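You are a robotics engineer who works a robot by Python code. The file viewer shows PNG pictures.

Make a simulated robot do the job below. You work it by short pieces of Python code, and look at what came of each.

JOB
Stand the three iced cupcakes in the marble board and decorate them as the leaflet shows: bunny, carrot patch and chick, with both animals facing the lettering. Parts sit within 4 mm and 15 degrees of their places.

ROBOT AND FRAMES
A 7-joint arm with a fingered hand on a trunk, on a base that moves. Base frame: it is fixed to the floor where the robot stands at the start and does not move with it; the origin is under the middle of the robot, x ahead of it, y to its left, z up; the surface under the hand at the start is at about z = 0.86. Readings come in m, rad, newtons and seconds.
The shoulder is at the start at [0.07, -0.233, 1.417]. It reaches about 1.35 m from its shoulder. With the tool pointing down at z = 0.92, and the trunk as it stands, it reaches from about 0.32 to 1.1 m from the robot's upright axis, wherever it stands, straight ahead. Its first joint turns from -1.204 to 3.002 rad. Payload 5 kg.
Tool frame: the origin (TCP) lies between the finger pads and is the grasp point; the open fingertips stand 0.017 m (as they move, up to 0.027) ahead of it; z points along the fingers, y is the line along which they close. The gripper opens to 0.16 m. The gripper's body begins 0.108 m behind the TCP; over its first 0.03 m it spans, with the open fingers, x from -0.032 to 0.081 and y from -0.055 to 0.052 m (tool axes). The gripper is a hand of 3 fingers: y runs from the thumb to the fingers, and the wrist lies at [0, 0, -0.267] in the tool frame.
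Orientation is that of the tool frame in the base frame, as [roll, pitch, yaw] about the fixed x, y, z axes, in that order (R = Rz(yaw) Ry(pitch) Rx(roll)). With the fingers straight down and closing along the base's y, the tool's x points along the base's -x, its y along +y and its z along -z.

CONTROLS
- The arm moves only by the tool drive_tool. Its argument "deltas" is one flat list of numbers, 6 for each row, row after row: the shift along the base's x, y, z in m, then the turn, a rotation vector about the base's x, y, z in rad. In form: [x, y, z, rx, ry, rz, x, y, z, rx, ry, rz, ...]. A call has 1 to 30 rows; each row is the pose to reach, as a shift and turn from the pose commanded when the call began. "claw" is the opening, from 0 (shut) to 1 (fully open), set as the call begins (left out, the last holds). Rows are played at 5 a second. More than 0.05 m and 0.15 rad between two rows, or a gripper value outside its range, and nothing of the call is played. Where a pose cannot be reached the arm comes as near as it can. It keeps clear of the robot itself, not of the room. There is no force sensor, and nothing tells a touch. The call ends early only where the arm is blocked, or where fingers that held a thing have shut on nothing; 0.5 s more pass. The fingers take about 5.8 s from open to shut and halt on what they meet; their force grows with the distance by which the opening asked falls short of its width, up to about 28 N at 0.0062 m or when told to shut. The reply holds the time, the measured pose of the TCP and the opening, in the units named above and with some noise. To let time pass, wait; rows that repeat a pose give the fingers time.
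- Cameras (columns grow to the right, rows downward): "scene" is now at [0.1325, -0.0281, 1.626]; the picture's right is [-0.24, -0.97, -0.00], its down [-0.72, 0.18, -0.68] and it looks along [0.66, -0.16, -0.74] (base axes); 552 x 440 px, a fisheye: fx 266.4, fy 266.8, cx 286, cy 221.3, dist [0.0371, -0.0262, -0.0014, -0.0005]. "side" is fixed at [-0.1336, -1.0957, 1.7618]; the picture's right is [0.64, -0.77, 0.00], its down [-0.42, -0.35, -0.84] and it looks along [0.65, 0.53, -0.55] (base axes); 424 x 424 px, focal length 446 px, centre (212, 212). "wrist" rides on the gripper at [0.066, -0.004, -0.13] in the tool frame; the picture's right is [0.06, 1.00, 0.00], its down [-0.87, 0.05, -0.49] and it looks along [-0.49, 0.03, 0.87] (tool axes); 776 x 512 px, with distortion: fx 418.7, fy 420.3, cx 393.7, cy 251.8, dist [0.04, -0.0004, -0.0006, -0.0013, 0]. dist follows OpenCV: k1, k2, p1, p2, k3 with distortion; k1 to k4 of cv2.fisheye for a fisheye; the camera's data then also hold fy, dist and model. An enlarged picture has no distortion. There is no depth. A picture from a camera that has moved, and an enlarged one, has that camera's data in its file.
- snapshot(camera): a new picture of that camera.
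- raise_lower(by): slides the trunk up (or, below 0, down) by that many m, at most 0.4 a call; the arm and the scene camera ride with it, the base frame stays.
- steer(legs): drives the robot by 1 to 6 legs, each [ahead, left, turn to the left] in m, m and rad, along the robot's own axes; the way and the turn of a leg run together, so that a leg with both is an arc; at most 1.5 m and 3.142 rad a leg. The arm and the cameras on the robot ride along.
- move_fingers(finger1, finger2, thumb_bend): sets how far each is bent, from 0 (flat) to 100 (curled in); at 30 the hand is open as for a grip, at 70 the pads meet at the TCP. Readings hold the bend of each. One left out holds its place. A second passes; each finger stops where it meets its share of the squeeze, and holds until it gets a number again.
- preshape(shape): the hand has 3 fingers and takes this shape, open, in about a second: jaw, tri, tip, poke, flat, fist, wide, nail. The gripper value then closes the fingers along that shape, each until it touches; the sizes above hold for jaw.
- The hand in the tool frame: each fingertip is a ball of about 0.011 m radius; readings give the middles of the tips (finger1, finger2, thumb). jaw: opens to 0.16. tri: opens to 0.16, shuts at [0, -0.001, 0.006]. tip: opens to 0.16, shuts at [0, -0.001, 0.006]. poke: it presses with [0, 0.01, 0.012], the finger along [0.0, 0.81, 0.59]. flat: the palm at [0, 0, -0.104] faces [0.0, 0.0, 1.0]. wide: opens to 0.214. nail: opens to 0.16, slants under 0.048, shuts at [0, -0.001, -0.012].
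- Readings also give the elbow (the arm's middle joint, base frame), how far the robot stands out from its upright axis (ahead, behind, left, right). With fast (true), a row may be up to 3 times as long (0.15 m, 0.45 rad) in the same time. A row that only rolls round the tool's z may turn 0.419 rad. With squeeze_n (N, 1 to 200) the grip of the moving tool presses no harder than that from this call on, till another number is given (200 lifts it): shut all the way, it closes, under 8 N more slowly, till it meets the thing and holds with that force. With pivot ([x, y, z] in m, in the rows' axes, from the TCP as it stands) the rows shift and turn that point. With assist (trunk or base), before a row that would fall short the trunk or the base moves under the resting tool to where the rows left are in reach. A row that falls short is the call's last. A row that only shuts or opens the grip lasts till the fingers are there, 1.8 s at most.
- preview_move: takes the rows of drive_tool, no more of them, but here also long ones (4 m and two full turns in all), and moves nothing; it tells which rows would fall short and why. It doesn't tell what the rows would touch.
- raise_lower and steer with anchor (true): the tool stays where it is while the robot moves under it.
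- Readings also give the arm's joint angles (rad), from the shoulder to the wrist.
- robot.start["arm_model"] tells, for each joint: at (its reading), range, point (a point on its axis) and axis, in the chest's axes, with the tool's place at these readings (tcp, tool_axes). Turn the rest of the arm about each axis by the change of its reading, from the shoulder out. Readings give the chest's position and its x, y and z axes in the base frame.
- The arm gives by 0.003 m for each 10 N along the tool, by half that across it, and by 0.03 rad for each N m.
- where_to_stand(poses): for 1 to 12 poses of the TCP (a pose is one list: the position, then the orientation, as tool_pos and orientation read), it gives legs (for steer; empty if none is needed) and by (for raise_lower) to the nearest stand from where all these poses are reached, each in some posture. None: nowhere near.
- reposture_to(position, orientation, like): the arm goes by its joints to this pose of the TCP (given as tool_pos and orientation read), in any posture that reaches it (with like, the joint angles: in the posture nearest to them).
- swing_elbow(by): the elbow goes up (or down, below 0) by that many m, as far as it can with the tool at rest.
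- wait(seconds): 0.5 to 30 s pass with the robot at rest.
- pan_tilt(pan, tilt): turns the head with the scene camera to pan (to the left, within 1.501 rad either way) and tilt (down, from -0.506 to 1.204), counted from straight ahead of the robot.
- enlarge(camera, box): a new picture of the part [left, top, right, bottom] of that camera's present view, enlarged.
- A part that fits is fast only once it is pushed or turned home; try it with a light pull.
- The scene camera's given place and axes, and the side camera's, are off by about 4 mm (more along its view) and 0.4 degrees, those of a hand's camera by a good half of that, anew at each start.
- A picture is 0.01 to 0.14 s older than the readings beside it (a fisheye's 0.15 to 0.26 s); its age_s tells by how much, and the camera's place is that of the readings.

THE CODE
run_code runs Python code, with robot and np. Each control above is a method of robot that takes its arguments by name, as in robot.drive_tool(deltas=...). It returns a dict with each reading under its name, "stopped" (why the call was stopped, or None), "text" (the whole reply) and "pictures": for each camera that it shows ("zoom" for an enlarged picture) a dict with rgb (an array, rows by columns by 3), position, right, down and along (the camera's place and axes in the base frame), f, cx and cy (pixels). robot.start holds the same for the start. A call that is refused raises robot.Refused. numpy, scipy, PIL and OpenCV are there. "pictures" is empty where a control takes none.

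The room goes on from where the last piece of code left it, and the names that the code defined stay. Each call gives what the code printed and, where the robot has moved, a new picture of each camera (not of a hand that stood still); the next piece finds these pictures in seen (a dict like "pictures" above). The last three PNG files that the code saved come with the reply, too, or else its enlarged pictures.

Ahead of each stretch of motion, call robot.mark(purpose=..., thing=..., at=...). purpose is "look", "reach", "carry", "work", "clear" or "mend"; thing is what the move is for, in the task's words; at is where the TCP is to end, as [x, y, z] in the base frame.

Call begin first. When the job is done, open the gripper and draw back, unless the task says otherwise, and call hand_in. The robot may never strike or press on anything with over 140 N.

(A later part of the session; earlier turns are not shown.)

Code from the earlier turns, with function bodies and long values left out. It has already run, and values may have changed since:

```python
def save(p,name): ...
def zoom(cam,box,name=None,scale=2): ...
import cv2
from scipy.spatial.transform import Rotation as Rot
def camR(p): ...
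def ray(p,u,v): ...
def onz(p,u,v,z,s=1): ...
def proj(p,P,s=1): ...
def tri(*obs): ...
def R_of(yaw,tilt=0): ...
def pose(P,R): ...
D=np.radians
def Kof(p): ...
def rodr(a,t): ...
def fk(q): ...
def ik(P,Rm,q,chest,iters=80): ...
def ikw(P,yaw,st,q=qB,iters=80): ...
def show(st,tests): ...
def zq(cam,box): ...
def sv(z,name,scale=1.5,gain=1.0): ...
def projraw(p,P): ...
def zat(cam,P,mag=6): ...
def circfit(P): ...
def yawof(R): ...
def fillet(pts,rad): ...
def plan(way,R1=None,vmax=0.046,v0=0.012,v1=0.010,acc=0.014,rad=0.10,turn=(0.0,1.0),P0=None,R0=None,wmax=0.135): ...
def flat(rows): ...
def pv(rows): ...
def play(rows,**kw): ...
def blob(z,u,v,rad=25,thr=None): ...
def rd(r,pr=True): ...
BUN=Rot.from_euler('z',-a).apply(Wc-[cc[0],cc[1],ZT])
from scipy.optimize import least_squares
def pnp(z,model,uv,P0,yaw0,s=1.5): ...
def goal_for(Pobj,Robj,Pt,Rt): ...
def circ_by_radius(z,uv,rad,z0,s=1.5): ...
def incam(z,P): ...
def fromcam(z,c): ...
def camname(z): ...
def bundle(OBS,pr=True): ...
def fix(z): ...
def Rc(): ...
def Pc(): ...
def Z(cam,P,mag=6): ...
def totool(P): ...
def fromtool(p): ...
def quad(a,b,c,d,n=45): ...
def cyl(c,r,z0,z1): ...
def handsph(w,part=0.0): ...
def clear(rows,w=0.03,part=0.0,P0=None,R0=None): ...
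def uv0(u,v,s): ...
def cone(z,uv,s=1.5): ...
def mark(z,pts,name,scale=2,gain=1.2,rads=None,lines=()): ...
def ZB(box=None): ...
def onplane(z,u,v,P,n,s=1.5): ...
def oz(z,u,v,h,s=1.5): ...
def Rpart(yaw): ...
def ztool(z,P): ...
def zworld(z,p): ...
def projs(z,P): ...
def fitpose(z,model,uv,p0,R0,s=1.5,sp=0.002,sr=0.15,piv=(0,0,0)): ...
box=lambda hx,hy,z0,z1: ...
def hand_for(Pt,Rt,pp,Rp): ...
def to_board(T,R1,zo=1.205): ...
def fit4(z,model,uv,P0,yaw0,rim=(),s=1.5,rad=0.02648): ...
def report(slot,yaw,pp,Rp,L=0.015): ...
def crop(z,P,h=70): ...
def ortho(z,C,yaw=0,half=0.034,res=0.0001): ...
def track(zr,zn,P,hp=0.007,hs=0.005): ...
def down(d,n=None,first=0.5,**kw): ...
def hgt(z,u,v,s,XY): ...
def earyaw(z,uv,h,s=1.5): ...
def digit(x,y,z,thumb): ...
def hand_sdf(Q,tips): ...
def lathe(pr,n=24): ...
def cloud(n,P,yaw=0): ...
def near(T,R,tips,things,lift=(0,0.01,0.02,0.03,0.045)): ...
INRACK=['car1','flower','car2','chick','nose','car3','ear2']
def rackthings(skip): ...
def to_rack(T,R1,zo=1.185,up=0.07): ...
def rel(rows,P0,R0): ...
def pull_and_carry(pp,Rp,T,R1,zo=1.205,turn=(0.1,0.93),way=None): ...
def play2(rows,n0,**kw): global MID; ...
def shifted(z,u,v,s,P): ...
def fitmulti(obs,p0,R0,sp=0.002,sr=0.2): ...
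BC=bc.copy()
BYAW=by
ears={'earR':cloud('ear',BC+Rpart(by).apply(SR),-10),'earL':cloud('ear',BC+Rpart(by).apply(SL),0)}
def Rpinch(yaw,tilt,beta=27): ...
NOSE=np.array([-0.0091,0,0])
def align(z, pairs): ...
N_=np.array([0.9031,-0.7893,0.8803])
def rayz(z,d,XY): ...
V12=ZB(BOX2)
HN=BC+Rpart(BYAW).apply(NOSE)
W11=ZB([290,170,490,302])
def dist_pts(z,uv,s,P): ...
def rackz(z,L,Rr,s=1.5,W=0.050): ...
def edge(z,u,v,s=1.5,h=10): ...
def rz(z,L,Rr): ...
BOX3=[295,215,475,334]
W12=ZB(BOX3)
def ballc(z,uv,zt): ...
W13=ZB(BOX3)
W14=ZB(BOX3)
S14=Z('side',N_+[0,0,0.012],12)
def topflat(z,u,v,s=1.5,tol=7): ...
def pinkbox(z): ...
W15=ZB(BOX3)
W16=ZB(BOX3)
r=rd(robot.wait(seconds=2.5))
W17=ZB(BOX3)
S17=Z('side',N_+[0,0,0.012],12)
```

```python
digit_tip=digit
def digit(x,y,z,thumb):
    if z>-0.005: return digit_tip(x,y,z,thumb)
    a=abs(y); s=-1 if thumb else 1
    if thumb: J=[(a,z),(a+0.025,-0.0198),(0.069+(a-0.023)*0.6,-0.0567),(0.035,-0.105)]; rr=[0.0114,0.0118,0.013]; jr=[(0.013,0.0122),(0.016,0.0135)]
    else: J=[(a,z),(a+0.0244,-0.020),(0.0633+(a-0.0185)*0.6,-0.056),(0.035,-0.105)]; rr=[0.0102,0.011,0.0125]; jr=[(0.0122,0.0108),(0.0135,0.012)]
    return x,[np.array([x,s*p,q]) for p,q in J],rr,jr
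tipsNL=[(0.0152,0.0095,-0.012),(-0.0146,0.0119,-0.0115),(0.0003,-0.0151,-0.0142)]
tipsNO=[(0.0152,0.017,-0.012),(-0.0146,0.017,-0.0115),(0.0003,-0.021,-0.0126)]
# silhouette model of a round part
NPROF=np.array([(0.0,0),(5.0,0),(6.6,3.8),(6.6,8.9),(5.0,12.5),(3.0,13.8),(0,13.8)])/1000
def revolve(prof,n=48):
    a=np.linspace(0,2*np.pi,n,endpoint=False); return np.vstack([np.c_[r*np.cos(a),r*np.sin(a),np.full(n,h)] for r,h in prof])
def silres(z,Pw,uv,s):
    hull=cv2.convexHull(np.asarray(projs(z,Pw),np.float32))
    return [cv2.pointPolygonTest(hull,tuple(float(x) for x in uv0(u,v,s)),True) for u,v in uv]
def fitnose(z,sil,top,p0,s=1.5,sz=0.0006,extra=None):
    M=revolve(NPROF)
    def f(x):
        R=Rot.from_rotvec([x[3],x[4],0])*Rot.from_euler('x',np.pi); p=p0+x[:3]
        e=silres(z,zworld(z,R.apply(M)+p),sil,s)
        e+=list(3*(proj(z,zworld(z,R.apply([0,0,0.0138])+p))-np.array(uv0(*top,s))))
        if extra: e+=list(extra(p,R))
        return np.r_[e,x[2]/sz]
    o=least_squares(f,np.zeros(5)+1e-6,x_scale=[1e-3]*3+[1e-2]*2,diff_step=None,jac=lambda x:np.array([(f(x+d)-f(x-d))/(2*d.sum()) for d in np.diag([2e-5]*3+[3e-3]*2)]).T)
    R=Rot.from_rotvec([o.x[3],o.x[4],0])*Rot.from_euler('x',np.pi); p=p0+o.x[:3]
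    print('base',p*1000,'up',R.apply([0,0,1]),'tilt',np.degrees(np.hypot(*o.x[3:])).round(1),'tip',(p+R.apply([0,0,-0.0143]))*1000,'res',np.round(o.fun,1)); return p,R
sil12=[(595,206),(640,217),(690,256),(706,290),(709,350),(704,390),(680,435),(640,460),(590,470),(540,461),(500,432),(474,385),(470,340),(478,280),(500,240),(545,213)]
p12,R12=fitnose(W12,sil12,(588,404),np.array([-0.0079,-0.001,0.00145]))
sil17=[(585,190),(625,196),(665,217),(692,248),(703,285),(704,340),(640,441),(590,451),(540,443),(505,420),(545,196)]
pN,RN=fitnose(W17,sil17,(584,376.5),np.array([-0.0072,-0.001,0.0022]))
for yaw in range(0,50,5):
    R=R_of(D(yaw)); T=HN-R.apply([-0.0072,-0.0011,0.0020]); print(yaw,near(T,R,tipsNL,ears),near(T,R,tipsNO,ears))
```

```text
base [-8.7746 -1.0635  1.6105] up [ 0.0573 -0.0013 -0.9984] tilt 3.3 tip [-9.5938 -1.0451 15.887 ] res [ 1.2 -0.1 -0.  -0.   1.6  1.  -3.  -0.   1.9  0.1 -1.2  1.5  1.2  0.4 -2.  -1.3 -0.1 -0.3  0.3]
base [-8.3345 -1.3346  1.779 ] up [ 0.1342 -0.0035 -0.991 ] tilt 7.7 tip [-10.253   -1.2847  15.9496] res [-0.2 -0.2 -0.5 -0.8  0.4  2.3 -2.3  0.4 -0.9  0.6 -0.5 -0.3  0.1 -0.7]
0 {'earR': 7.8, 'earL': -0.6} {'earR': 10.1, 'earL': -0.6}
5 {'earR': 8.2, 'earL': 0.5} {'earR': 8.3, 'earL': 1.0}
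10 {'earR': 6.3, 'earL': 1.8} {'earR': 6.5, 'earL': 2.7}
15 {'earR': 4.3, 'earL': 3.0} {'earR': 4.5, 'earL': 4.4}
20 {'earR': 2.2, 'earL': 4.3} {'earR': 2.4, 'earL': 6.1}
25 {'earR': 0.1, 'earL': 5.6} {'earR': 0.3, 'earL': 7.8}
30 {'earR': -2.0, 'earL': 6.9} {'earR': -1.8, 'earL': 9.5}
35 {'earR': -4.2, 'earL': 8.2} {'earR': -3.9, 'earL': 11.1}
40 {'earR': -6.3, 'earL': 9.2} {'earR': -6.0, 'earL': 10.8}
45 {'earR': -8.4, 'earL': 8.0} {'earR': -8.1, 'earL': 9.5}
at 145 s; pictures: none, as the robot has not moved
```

```python
R1=R_of(D(17)); T=HN-R1.apply([-0.0078,-0.0012,0.0020])+[-0.004,0,0.033]
P=Pc(); R=Rc(); pre=np.array([[0,0,z,0,0,0] for z in (0.004,0.012)]); P=P+[0,0,0.012]; zo=1.19
way=[[P[0],P[1],1.05],[P[0]-0.06,P[1]+0.02,zo-0.02],[0.825,-0.42,zo],[0.76,0.0,zo],T+[0,0,0.10],T]
rows=np.vstack([pre,rel(plan(way,R1,rad=0.08,turn=(0.12,0.9),v0=0.012,v1=0.008,P0=P,R0=R,vmax=0.049,acc=0.016),P,R)])
t=pv(rows); c=clear(rows,0.05,0.01)
if 'fall short: row' not in t and c>0.004:
    play2(rows,5); INRACK.remove('nose')
    X1=ZB(BOX3); sv(X1,'a.png',1.5,1.5); X2=ZB([270,130,510,288]); sv(X2,'b.png',1.5,1.3); print(Pc(),T)
    XS=Z('side',HN+[0,0,0.025],9); sv(XS,'c.png',2.5,1.4)
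```

```text
31 rows: every row is in reach
clearance {'syr': 0.045, 'cupl': 0.232, 'plunger': 0.164, 'barrel': 0.028}
stopped None t 146.5 pos [ 0.8939 -0.7825  1.004 ] ori [-3.14   0.008  2.723] w 0.0056
   q [ 1.686  0.99  -2.084  1.534 -1.152  0.065  0.752] elbow [ 0.503  -0.8479  1.5394] base [0.2499, -0.0921, -0.206] chest [0.2527, -0.1011, 1.5195]
   tips [[0.0151, 0.0112, -0.0123], [-0.0152, 0.0131, -0.0115], [-0.0008, -0.0145, -0.0142]] bend [74.0, 73.0, 60.0]
stopped None t 152.8 pos [0.6941 0.0834 0.9441] ori [ 3.141 -0.006 -2.841] w 0.0042
   q [ 1.517 -0.244 -2.014  1.895 -1.176 -0.183  1.604] elbow [ 0.8261 -0.2837  1.4731] base [0.25, -0.0921, -0.206] chest [0.2552, -0.0943, 1.517]
   tips [[0.0149, 0.0121, -0.0118], [-0.0147, 0.0129, -0.0118], [-0.0006, -0.0149, -0.0126]] bend [74.0, 73.0, 60.0]
[0.6936 0.0821 0.9446] [0.6931 0.0831 0.9445]
at 153 s; pictures: scene, wrist, side, a.png, b.png, c.png
```

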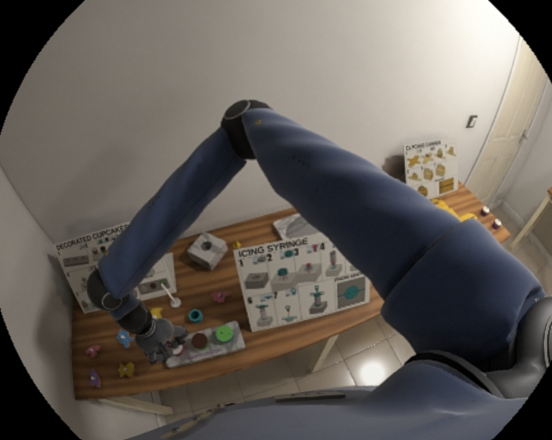

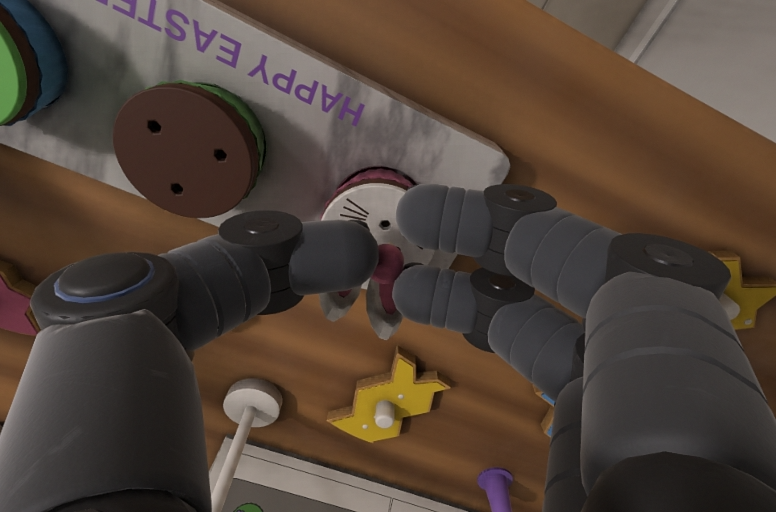

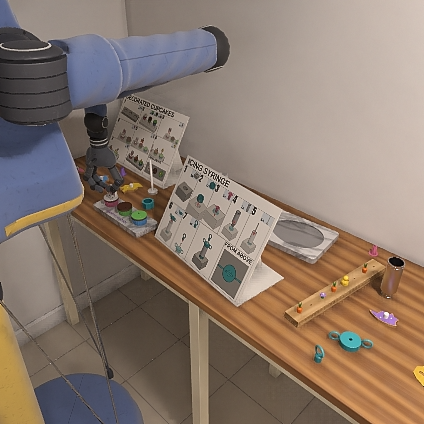

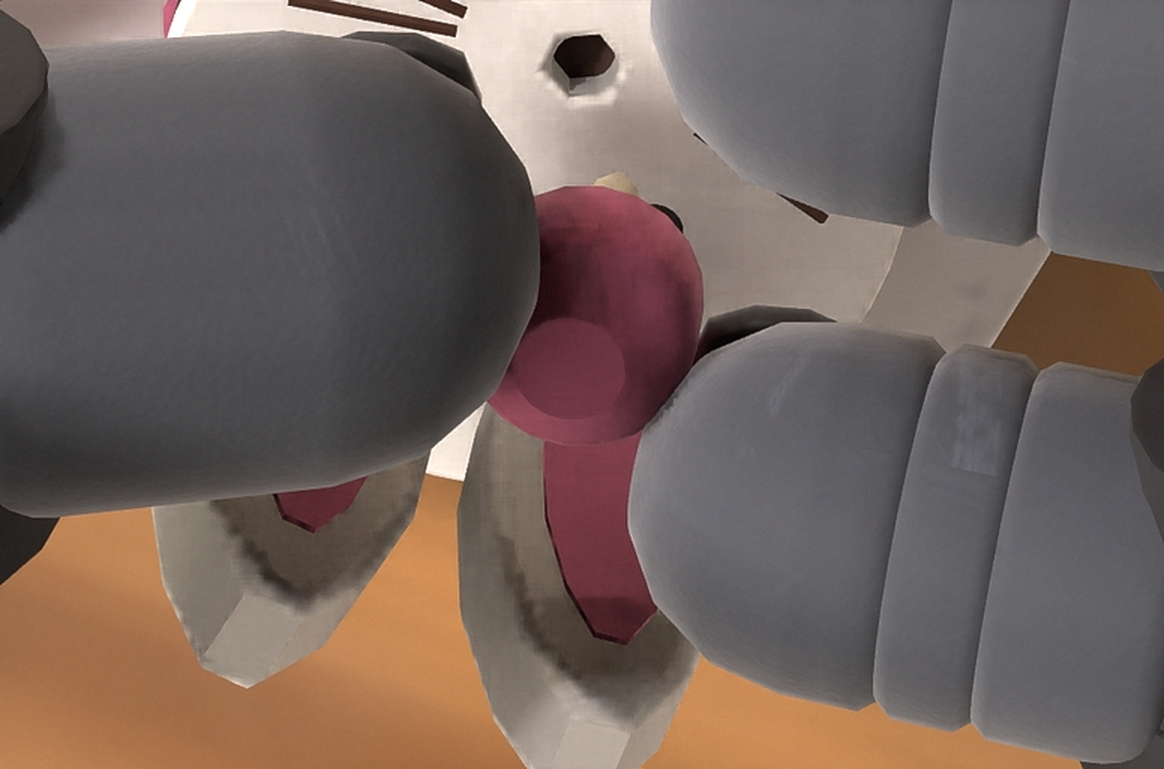

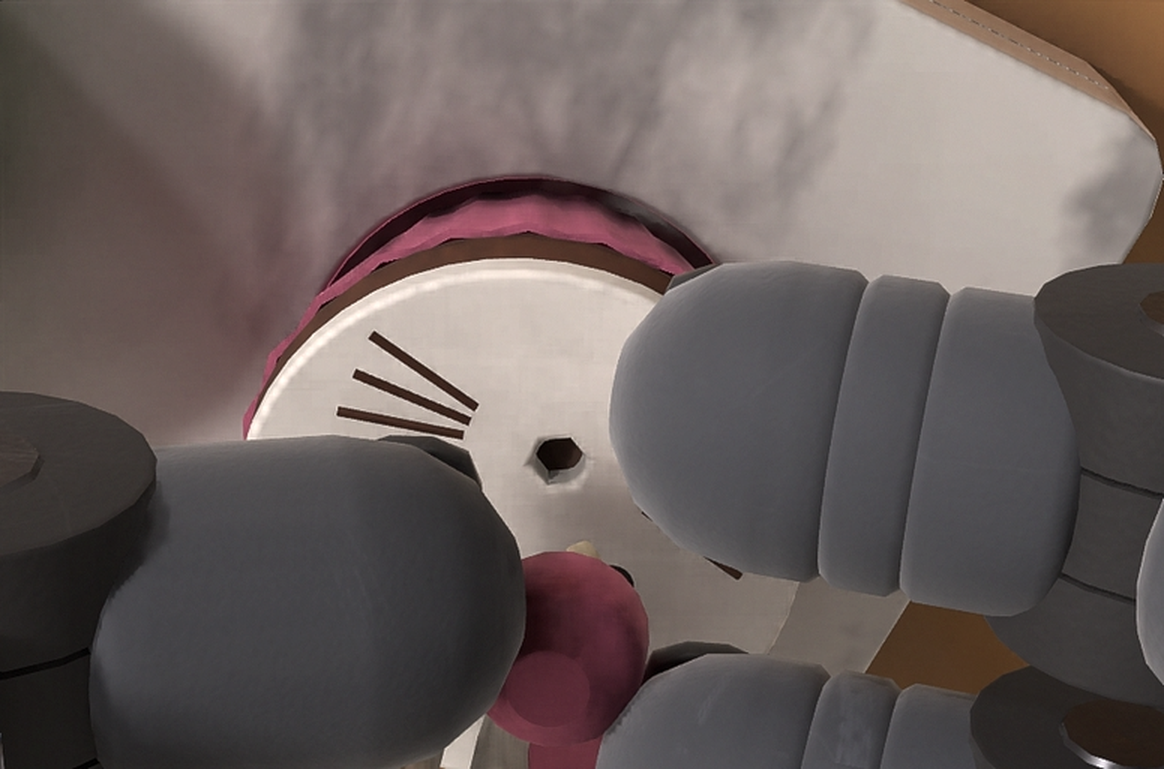

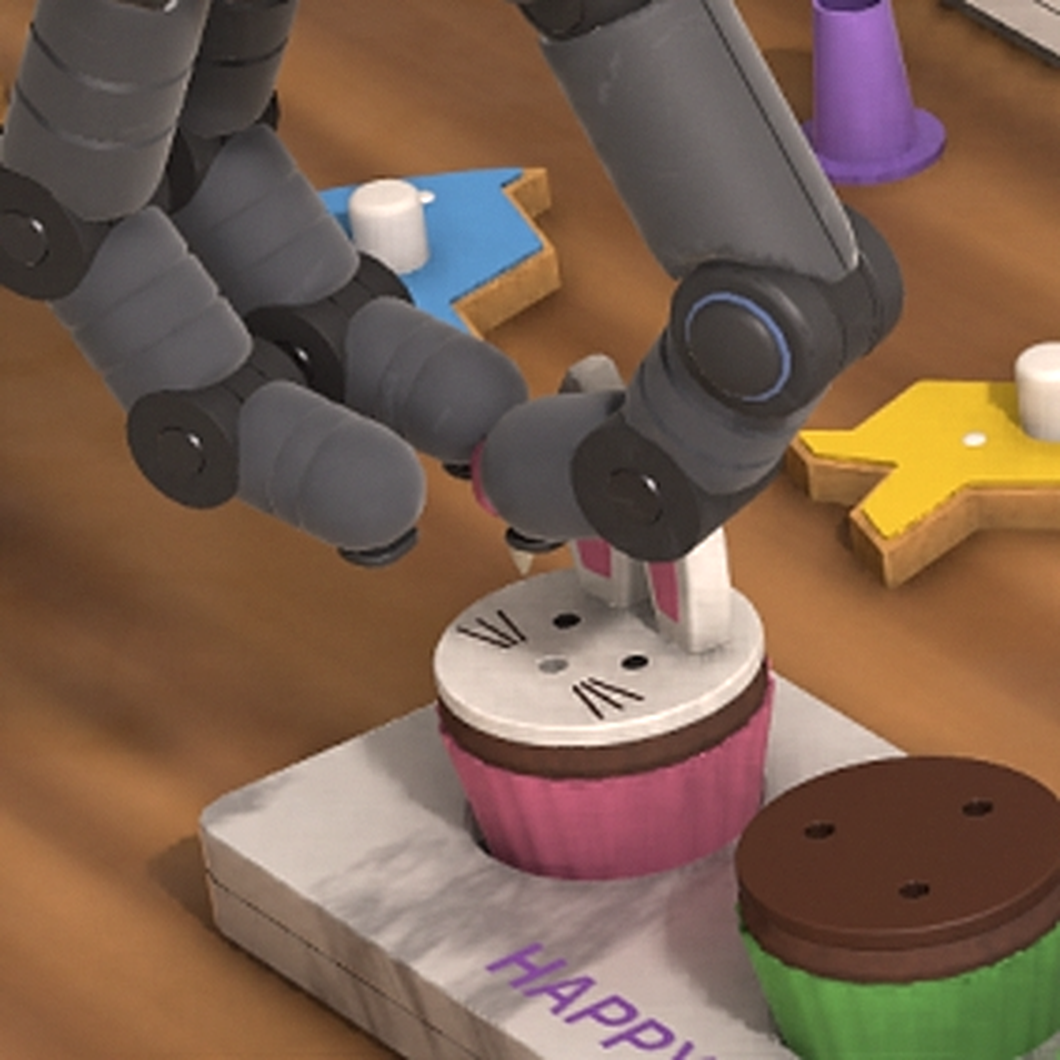

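```python
sil11=[(575,258),(610,267),(645,295),(659,325),(662,370),(655,402),(632,440),(600,459),(570,464),(530,456),(497,430),(478,390),(475,355),(483,310),(505,283),(540,263)]
silV=[(595,215),(640,227),(680,262),(695,300),(695,360),(685,395),(660,428),(625,447),(590,452),(545,444),(510,418),(487,375),(483,330),(490,285),(515,243),(555,220)]
def fp(x):
    prof=np.array([(0,0),(x[0],0),(x[1],x[2]),(x[1],x[3]),(x[4],x[5]),(3.05,13.8),(0,13.8)])/1000; M=revolve(prof); e=[]
    for z,sil,top,zr_ in ((W12,sil12,(588,404),0.8800),(W11,sil11,(568,405),0.8802),(V12,silV,(588,388),0.8792)):
        e+=silres(z,M+oz(z,*top,zr_+0.0138)-[0,0,0.0138],sil,1.5)
    return np.r_[e,(x-[5,6.6,3.8,8.9,5,12.5])/1.0]
o=least_squares(fp,[5,6.6,3.8,8.9,5,12.5],diff_step=0.005); print(o.x,np.round(o.fun,1)); x=o.x
NPROF=np.array([(0,0),(x[0],0),(x[1],x[2]),(x[1],x[3]),(x[4],x[5]),(3.05,13.8),(0,13.8)])/1000
fitnose(W12,sil12,(588,404),np.array([-0.0079,-0.001,0.00145])); fitnose(W17,sil17,(584,376.5),np.array([-0.0072,-0.001,0.0022]))
Bn,Byaw=fit4(X2,[BUN[i] for i in (2,3,4,8,9,10)],[(371,335),(354,373),(337,411),(477,407),(470,422),(463,435)],BC,BYAW,rim=[(520,257),(590,265),(655,290),(440,265),(370,293),(310,337),(270,385),(250,430),(795,590),(780,632)])
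Bn,Byaw2=fit4(X2,[BUN[i] for i in (4,3,2,10,9,8)],[(371,335),(354,373),(337,411),(477,407),(470,422),(463,435)],BC,BYAW,rim=[(520,257),(590,265),(655,290),(440,265),(370,293),(310,337),(270,385),(250,430),(795,590),(780,632)])
X3=ZB([345,210,445,295]); sv(X3,'a.png',1.5,1.6); sv(MID[0],'b.png',1.5,1.6)
XS2=Z('side',HN+[0,0,0.018],20); sv(XS2,'c.png',2.5,1.5)
```

```text
[ 4.2057  6.4557  4.0784  9.1733  6.0288 11.1188] [ 0.1  0.9  0.8 -0.   0.3 -0.8 -1.3  0.2  0.1 -0.4  0.5 -0.7 -0.3 -0.2 -1.4 -0.5  0.2  0.6  0.8  0.5  0.3  0.9  0.  -0.2 -0.4 -0.5  0.1 -0.  -1.3 -1.3  0.6
  0.7 -0.6 -0.1  0.6  0.3  1.  -0.2  0.2  0.5  0.8 -0.   0.7  0.3 -0.1  0.3 -0.6 -0.8 -0.8 -0.1  0.3  0.3  1.  -1.4]
base [-7.7717 -1.0966  1.2946] up [-0.0003  0.0009 -1.    ] tilt 0.1 tip [-7.7675 -1.1092 15.5946] res [ 0.   0.9  0.6 -0.2  0.3 -0.8 -1.3  0.4  0.3 -0.   0.8 -0.4 -0.   0.1 -1.  -0.4  0.1  0.1 -0.3]
base [-8.1079 -1.2339  2.6272] up [ 0.0826 -0.0093 -0.9965] tilt 4.8 tip [-9.2886 -1.1008 16.8777] res [ 0.3  0.5  0.2 -0.3 -0.   0.8 -0.8  0.6  0.1  0.8 -0.3 -0.  -0.   0.7]
fit [ 0.7128  0.083   0.9107 -2.2064] rms 2.22
fit [ 0.7134  0.0834  0.9085 -0.7677] rms 17.17
at 153 s; pictures: a.png, b.png, c.png
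```

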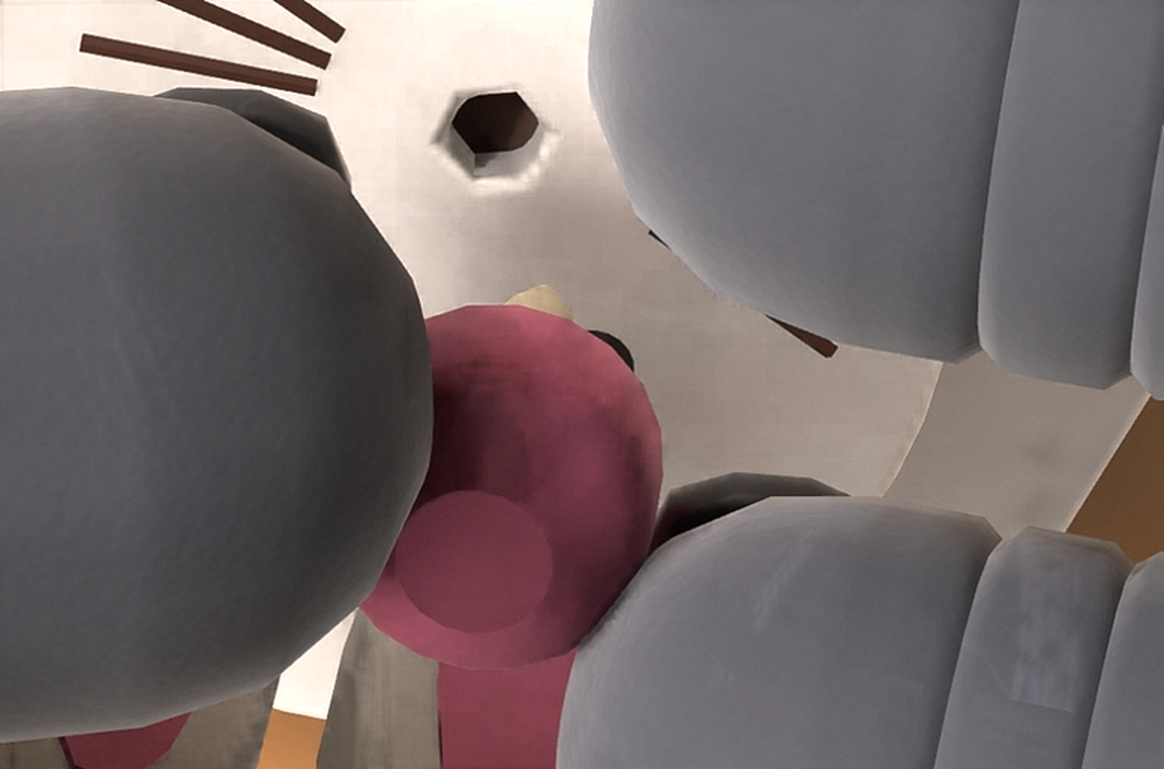

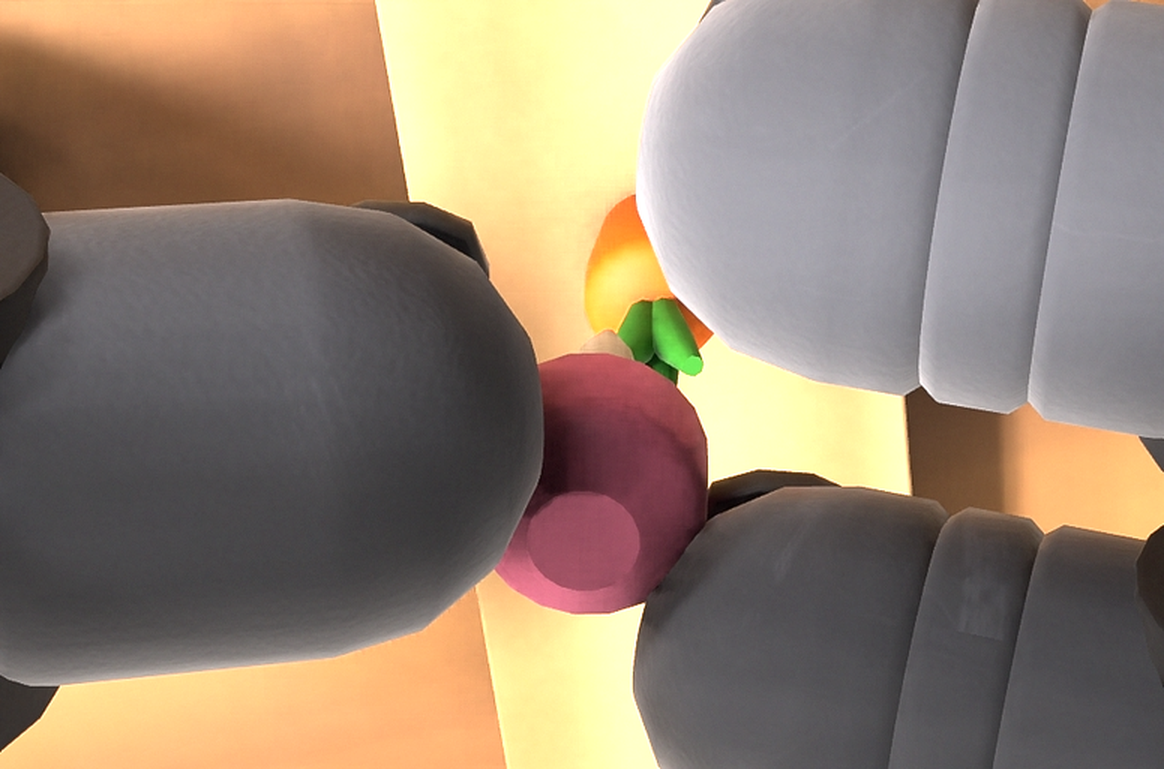

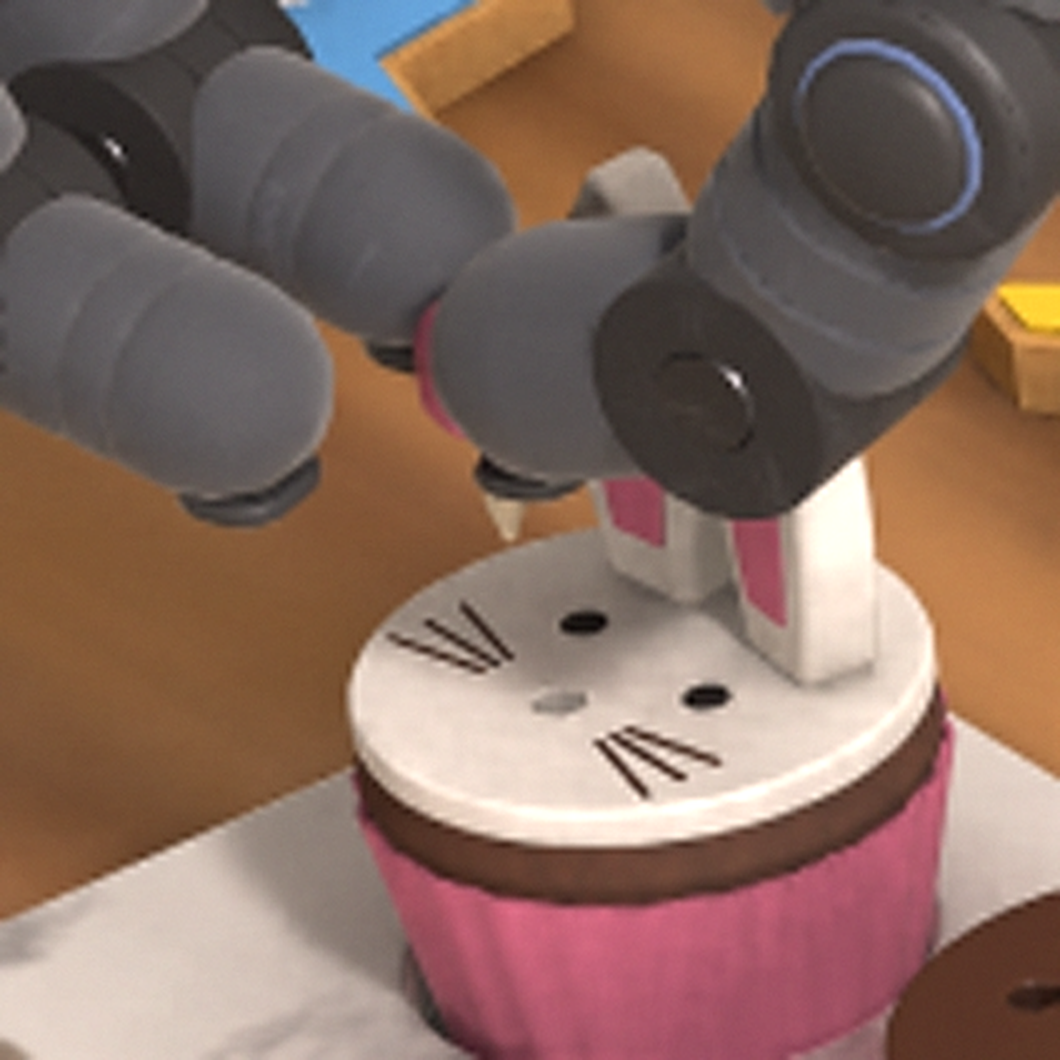

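```python
b1=ballc(X2,[(724,263),(670,293),(627,338),(609,405),(615,460),(634,502),(680,543)],-0.012)[0]/1000
bt=ballc(X1,[(385,50),(470,100),(525,172),(540,245),(537,310),(492,400),(420,458)],-0.0137)[0]/1000
b2=ballc(X1,[(787,322),(715,350),(650,422),(632,475),(628,520),(655,605),(705,660)],-0.0113)[0]/1000
print(b1*1000,b2*1000,bt*1000)
Sx=align(XS2,[(fromtool(b1),cone(XS2,[(280,293),(318,330),(333,380),(322,430),(285,473),(230,495),(170,490)],2.5)[0]),(fromtool(bt),cone(XS2,[(515,232),(470,263),(440,305),(433,360),(448,412),(490,455),(550,476)],2.5)[0])])
Hh,e=tri((X3,494,134,1.5),(Sx,558,701,2.5)); print('hole',Hh,e*1000)
Tp,e=tri((X3,542,291,1.5),(Sx,510,538,2.5)); print('tip',Tp,e*1000,totool(Tp)*1000)
sil3=[(470,305),(520,305),(575,322),(625,362),(652,408),(662,460),(660,505),(575,650),(530,667),(480,668),(425,657),(380,630),(430,317)]
pN,RN=fitnose(X3,sil3,(474,561),np.array([-0.008,-0.001,0.0028]))
ex=lambda p,R:2*(proj(X3,fromtool(p+R.apply([0,0,-0.0143])))-np.array(uv0(542,291,1.5)))
pN,RN=fitnose(X3,sil3,(474,561),np.array([-0.008,-0.001,0.0028]),extra=ex)
print(np.round(np.array(BUN)*1000,1))
Bn,Byaw=fit4(X2,[BUN[i] for i in (2,3,4,8,9,10,7,13)],[(371,335),(354,373),(337,411),(477,407),(470,422),(463,435),(740,576),(643,511)],BC,BYAW,rim=[(520,257),(590,265),(655,290),(440,265),(370,293),(310,337),(270,385),(250,430)])
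print(Bn+Rpart(Byaw).apply(NOSE))
```

```text
[ 15.6868  10.403  -12.    ] [-14.4299  11.5895 -11.3   ] [  0.6611 -14.8651 -13.7   ]
align [[ 0.3053  0.9143  1.6522]
 [-0.4476  1.7748  2.1061]]
hole [0.7035 0.0831 0.9125] [0.0923 0.0923]
tip [0.7021 0.0851 0.9297] [0.1442 0.1442] [-9.0316  0.2846 14.9094]
base [-8.219  -0.8031  3.0124] up [ 0.1004 -0.0981 -0.9901] tilt 8.1 tip [-9.654   0.5997 17.1709] res [-0.3 -0.5 -0.5  0.5  1.2  1.  -1.5 -1.4 -0.6  1.4  0.3  0.5  0.4  0.2 -0.   0.4]
base [-8.174  -0.8872  2.6309] up [ 0.1169 -0.0913 -0.9889] tilt 8.5 tip [-9.846   0.419  16.7726] res [-0.9 -1.2 -1.3 -0.4  0.3  0.4 -1.7 -0.9  0.2  2.5  1.5  1.5 -0.2  1.  -1.9  0.5 -1.  -0.3]
[[  0.3   9.5   0. ]
 [  0.3  -9.5   0. ]
 [-13.6 -20.    0. ]
 [ -9.6 -20.1   0. ]
 [ -5.6 -20.1   0. ]
 [-13.6  20.    0. ]
 [ -9.5  20.    0. ]
 [ -5.5  20.    0. ]
 [-11.   -8.9   0. ]
 [ -9.6  -9.    0. ]
 [ -8.1  -8.9   0. ]
 [-11.1   8.9   0. ]
 [ -9.5   8.9   0. ]
 [ -8.    8.9   0. ]
 [  9.5 -14.8   0. ]
 [  9.6  -5.8   0. ]
 [ 14.2  -6.    0. ]
 [ 14.1 -15.    0. ]
 [  9.4   6.1   0. ]
 [  9.4  15.1   0. ]
 [ 14.   14.9   0. ]
 [ 14.1   5.9   0. ]]
fit [ 0.712   0.0827  0.9133 -3.5299] rms 2.37
[0.7029 0.0833 0.9133]
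at 153 s; pictures: none, as the robot has not moved
```

```python
up=np.array([0.108,-0.094,-0.99]); up/=np.linalg.norm(up); ptip=totool(Tp)
aw=Rc().apply(up); dR=Rot.from_rotvec(np.cross(aw,[0,0,1])*0.9)
off=Hh-HN; earsN={k:v+off for k,v in ears.items()}
tipsNL=[tuple(b1),tuple(b2),tuple(bt)]
for dy in (-3,0,2,4,6):
    R=Rpart(dy)*dR*Rc(); T=Hh+[0,0,-0.013]-R.apply(ptip); print(dy,near(T,R,tipsNL,earsN),near(T,R,tipsNO,earsN))
print('now',near(Pc(),Rc(),tipsNL,earsN,lift=(0,)),near(Pc(),Rc(),tipsNL,ears,lift=(0,)))
```

```text
-3 {'earR': 2.8, 'earL': 2.4} {'earR': 3.5, 'earL': 3.7}
0 {'earR': 1.7, 'earL': 3.2} {'earR': 2.3, 'earL': 4.8}
2 {'earR': 1.4, 'earL': 3.7} {'earR': 1.4, 'earL': 5.5}
4 {'earR': 0.7, 'earL': 4.3} {'earR': 0.6, 'earL': 6.2}
6 {'earR': -0.1, 'earL': 4.8} {'earR': -0.3, 'earL': 6.9}
now {'earR': 9.4, 'earL': 6.3} {'earR': 11.8, 'earL': 7.9}
at 153 s; pictures: none, as the robot has not moved
```

```python
def approach(ptip,target,R1,fr=(0.12,0.38,0.68,0.9,1.0),fl=(0.25,0.65,0.92,1,1)):
    P0,R0=Pc(),Rc(); t0=fromtool(ptip); d=np.array(target)-t0; rv=(R1*R0.inv()).as_rotvec(); rows=[]
    for a,b in zip(fr,fl):
        R=Rot.from_rotvec(rv*b)*R0; t=t0+[d[0]*b,d[1]*b,d[2]*a]; rows.append(np.r_[t-R.apply(ptip)-P0,rv*b])
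    return np.array(rows)
R1=Rpart(-2)*dR*Rc(); rows=approach(ptip,Hh+[0,0,0.002],R1); print(rows)
play(rows)
X4=ZB([345,210,445,295]); sv(X4,'a.png',1.5,1.6); X5=ZB([270,130,510,288]); sv(X5,'b.png',1.5,1.3)
XS3=Z('side',HN+[0,0,0.018],20); sv(XS3,'c.png',2.5,1.5); print((fromtool(ptip)-Hh)*1000,Rc().apply(up))
```

```text
[[ 0.0006  0.     -0.0016 -0.0275  0.0163 -0.0087]
 [ 0.0015  0.     -0.0053 -0.0715  0.0423 -0.0227]
 [ 0.0021  0.     -0.0096 -0.1012  0.0599 -0.0321]
 [ 0.0023  0.     -0.0129 -0.11    0.0651 -0.0349]
 [ 0.0023  0.     -0.0145 -0.11    0.0651 -0.0349]]
stopped None t 154.1 pos [0.6953 0.0833 0.9301] ori [-3.053 -0.094 -2.877] w 0.0042
   q [ 1.497 -0.302 -2.03   1.789 -1.244 -0.066  1.607] elbow [ 0.8212 -0.2522  1.465 ] base [0.25, -0.0922, -0.206] chest [0.2552, -0.0939, 1.517]
   tips [[0.0149, 0.0121, -0.0118], [-0.0147, 0.0129, -0.0118], [-0.0006, -0.0149, -0.0126]] bend [74.0, 73.0, 60.0]
[-0.8722  0.1428  2.7307] [-0.0119 -0.0115  0.9999]
at 154 s; pictures: scene, wrist, side, a.png, b.png, c.png
```

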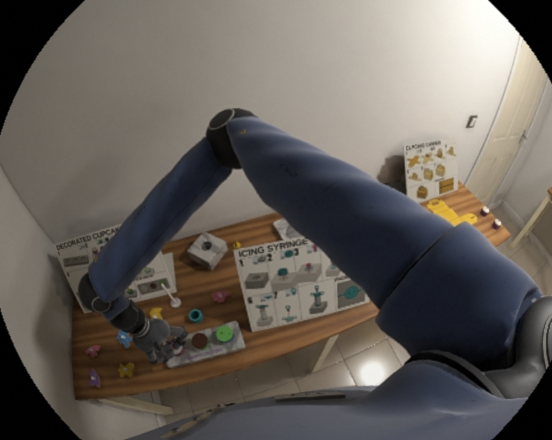

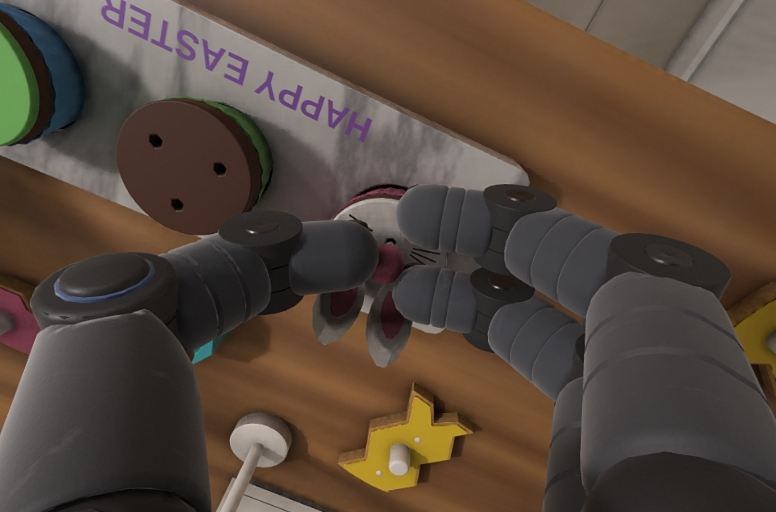

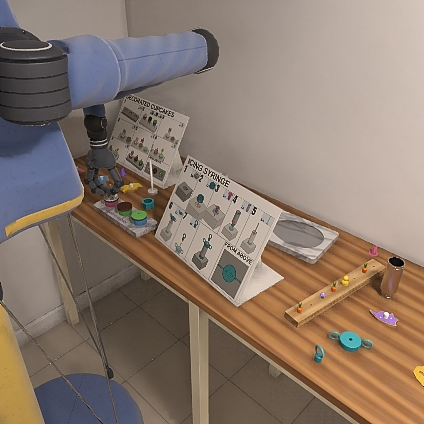

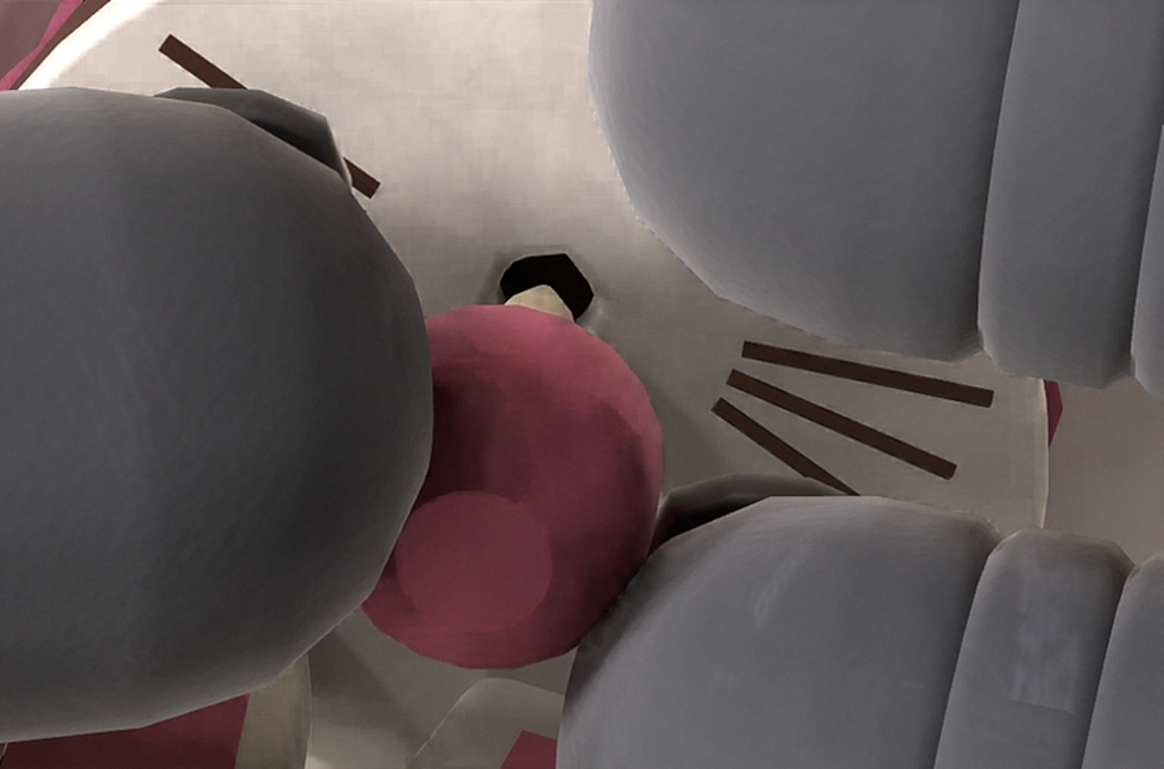

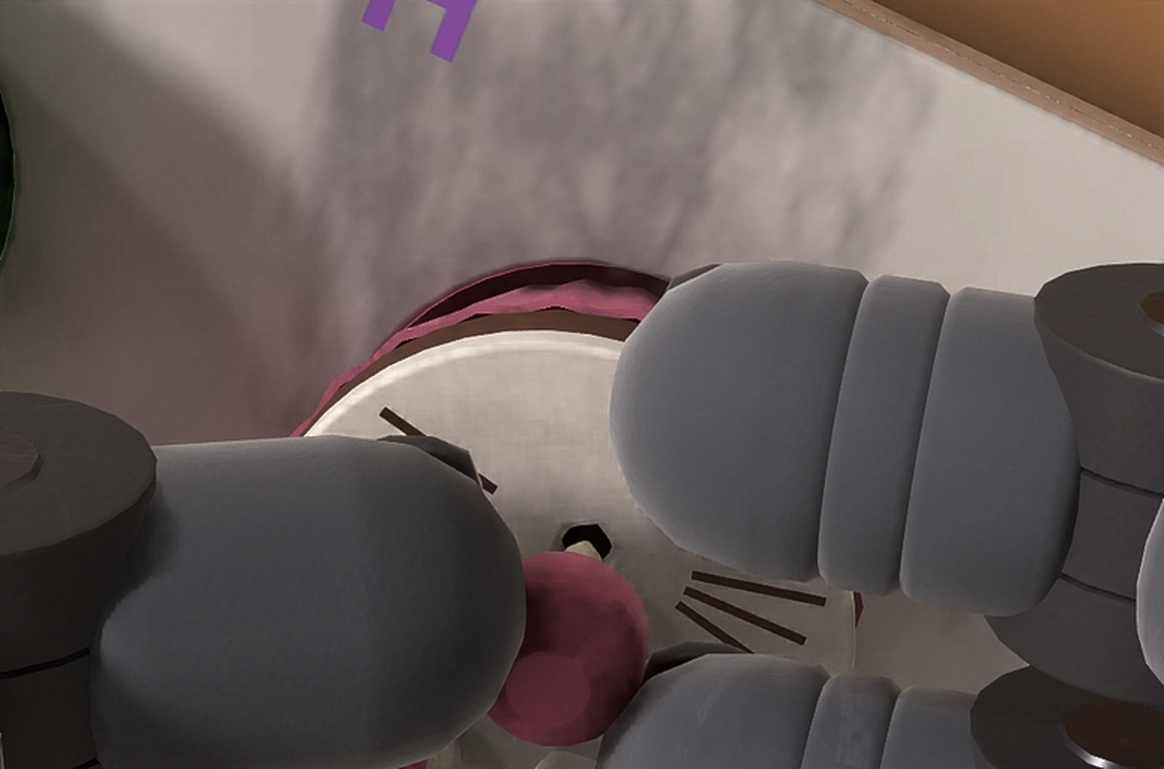

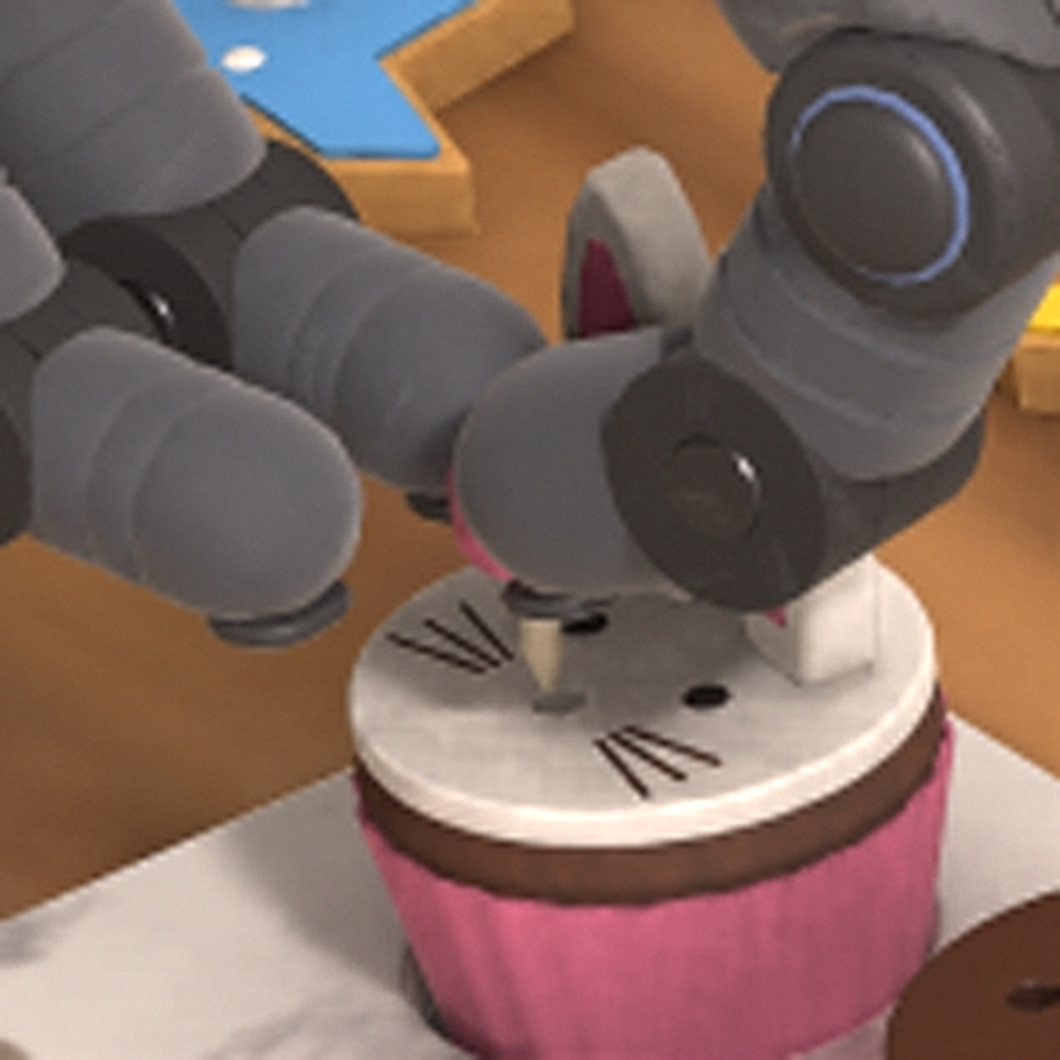

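```python
def relvec(zw,zs,tw,ts,hw,hs,ptip,sw=1.5,ss=2.5):
    zs=align(zs,[(fromtool(ptip),ray(zs,ts[0]/ss,ts[1]/ss)[1])])
    A,e1=tri((zw,*tw,sw),(zs,*ts,ss)); B,e2=tri((zw,*hw,sw),(zs,*hs,ss)); print('hole-tip mm',(B-A)*1000,'miss',e1[0]*1000,e2[0]*1000,'hole',B); return B-A
dv=relvec(X4,XS3,(542,291),(545,686),(545,298),(558,701),ptip)
if np.linalg.norm(dv[:2])<0.002:
    d=dv+[0,0,-0.0143]
    robot.mark(purpose='work',thing='bunny nose',at=[float(x) for x in Pc()+d])
    play([np.r_[d[:2]*b,d[2]*a,0,0,0] for a,b in zip((0.06,0.25,0.5,0.74,0.92,1),(0.8,1,1,1,1,1))])
    X6=ZB([345,210,445,295]); sv(X6,'a.png',1.5,1.8)
    XS4=Z('side',HN+[0,0,0.018],20); sv(XS4,'c.png',2.5,1.5); print(Pc())
```

```text
align [[0.1956 1.5771 2.3889]]
hole-tip mm [ 1.3464  0.3396 -2.4003] miss 0.07205558552422872 0.1381453976329174 hole [0.7039 0.0836 0.9128]
stopped None t 155.5 pos [0.6965 0.0833 0.9137] ori [-3.055 -0.093 -2.879] w 0.0043
   q [ 1.477 -0.305 -2.049  1.765 -1.234 -0.08   1.588] elbow [ 0.8233 -0.248   1.4517] base [0.25, -0.0921, -0.206] chest [0.2551, -0.0939, 1.5171]
   tips [[0.0149, 0.0121, -0.0118], [-0.0146, 0.013, -0.0119], [-0.0006, -0.0149, -0.0126]] bend [74.0, 73.0, 60.0]
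[0.6967 0.0835 0.9142]
at 155 s; pictures: scene, wrist, side, a.png, c.png
```

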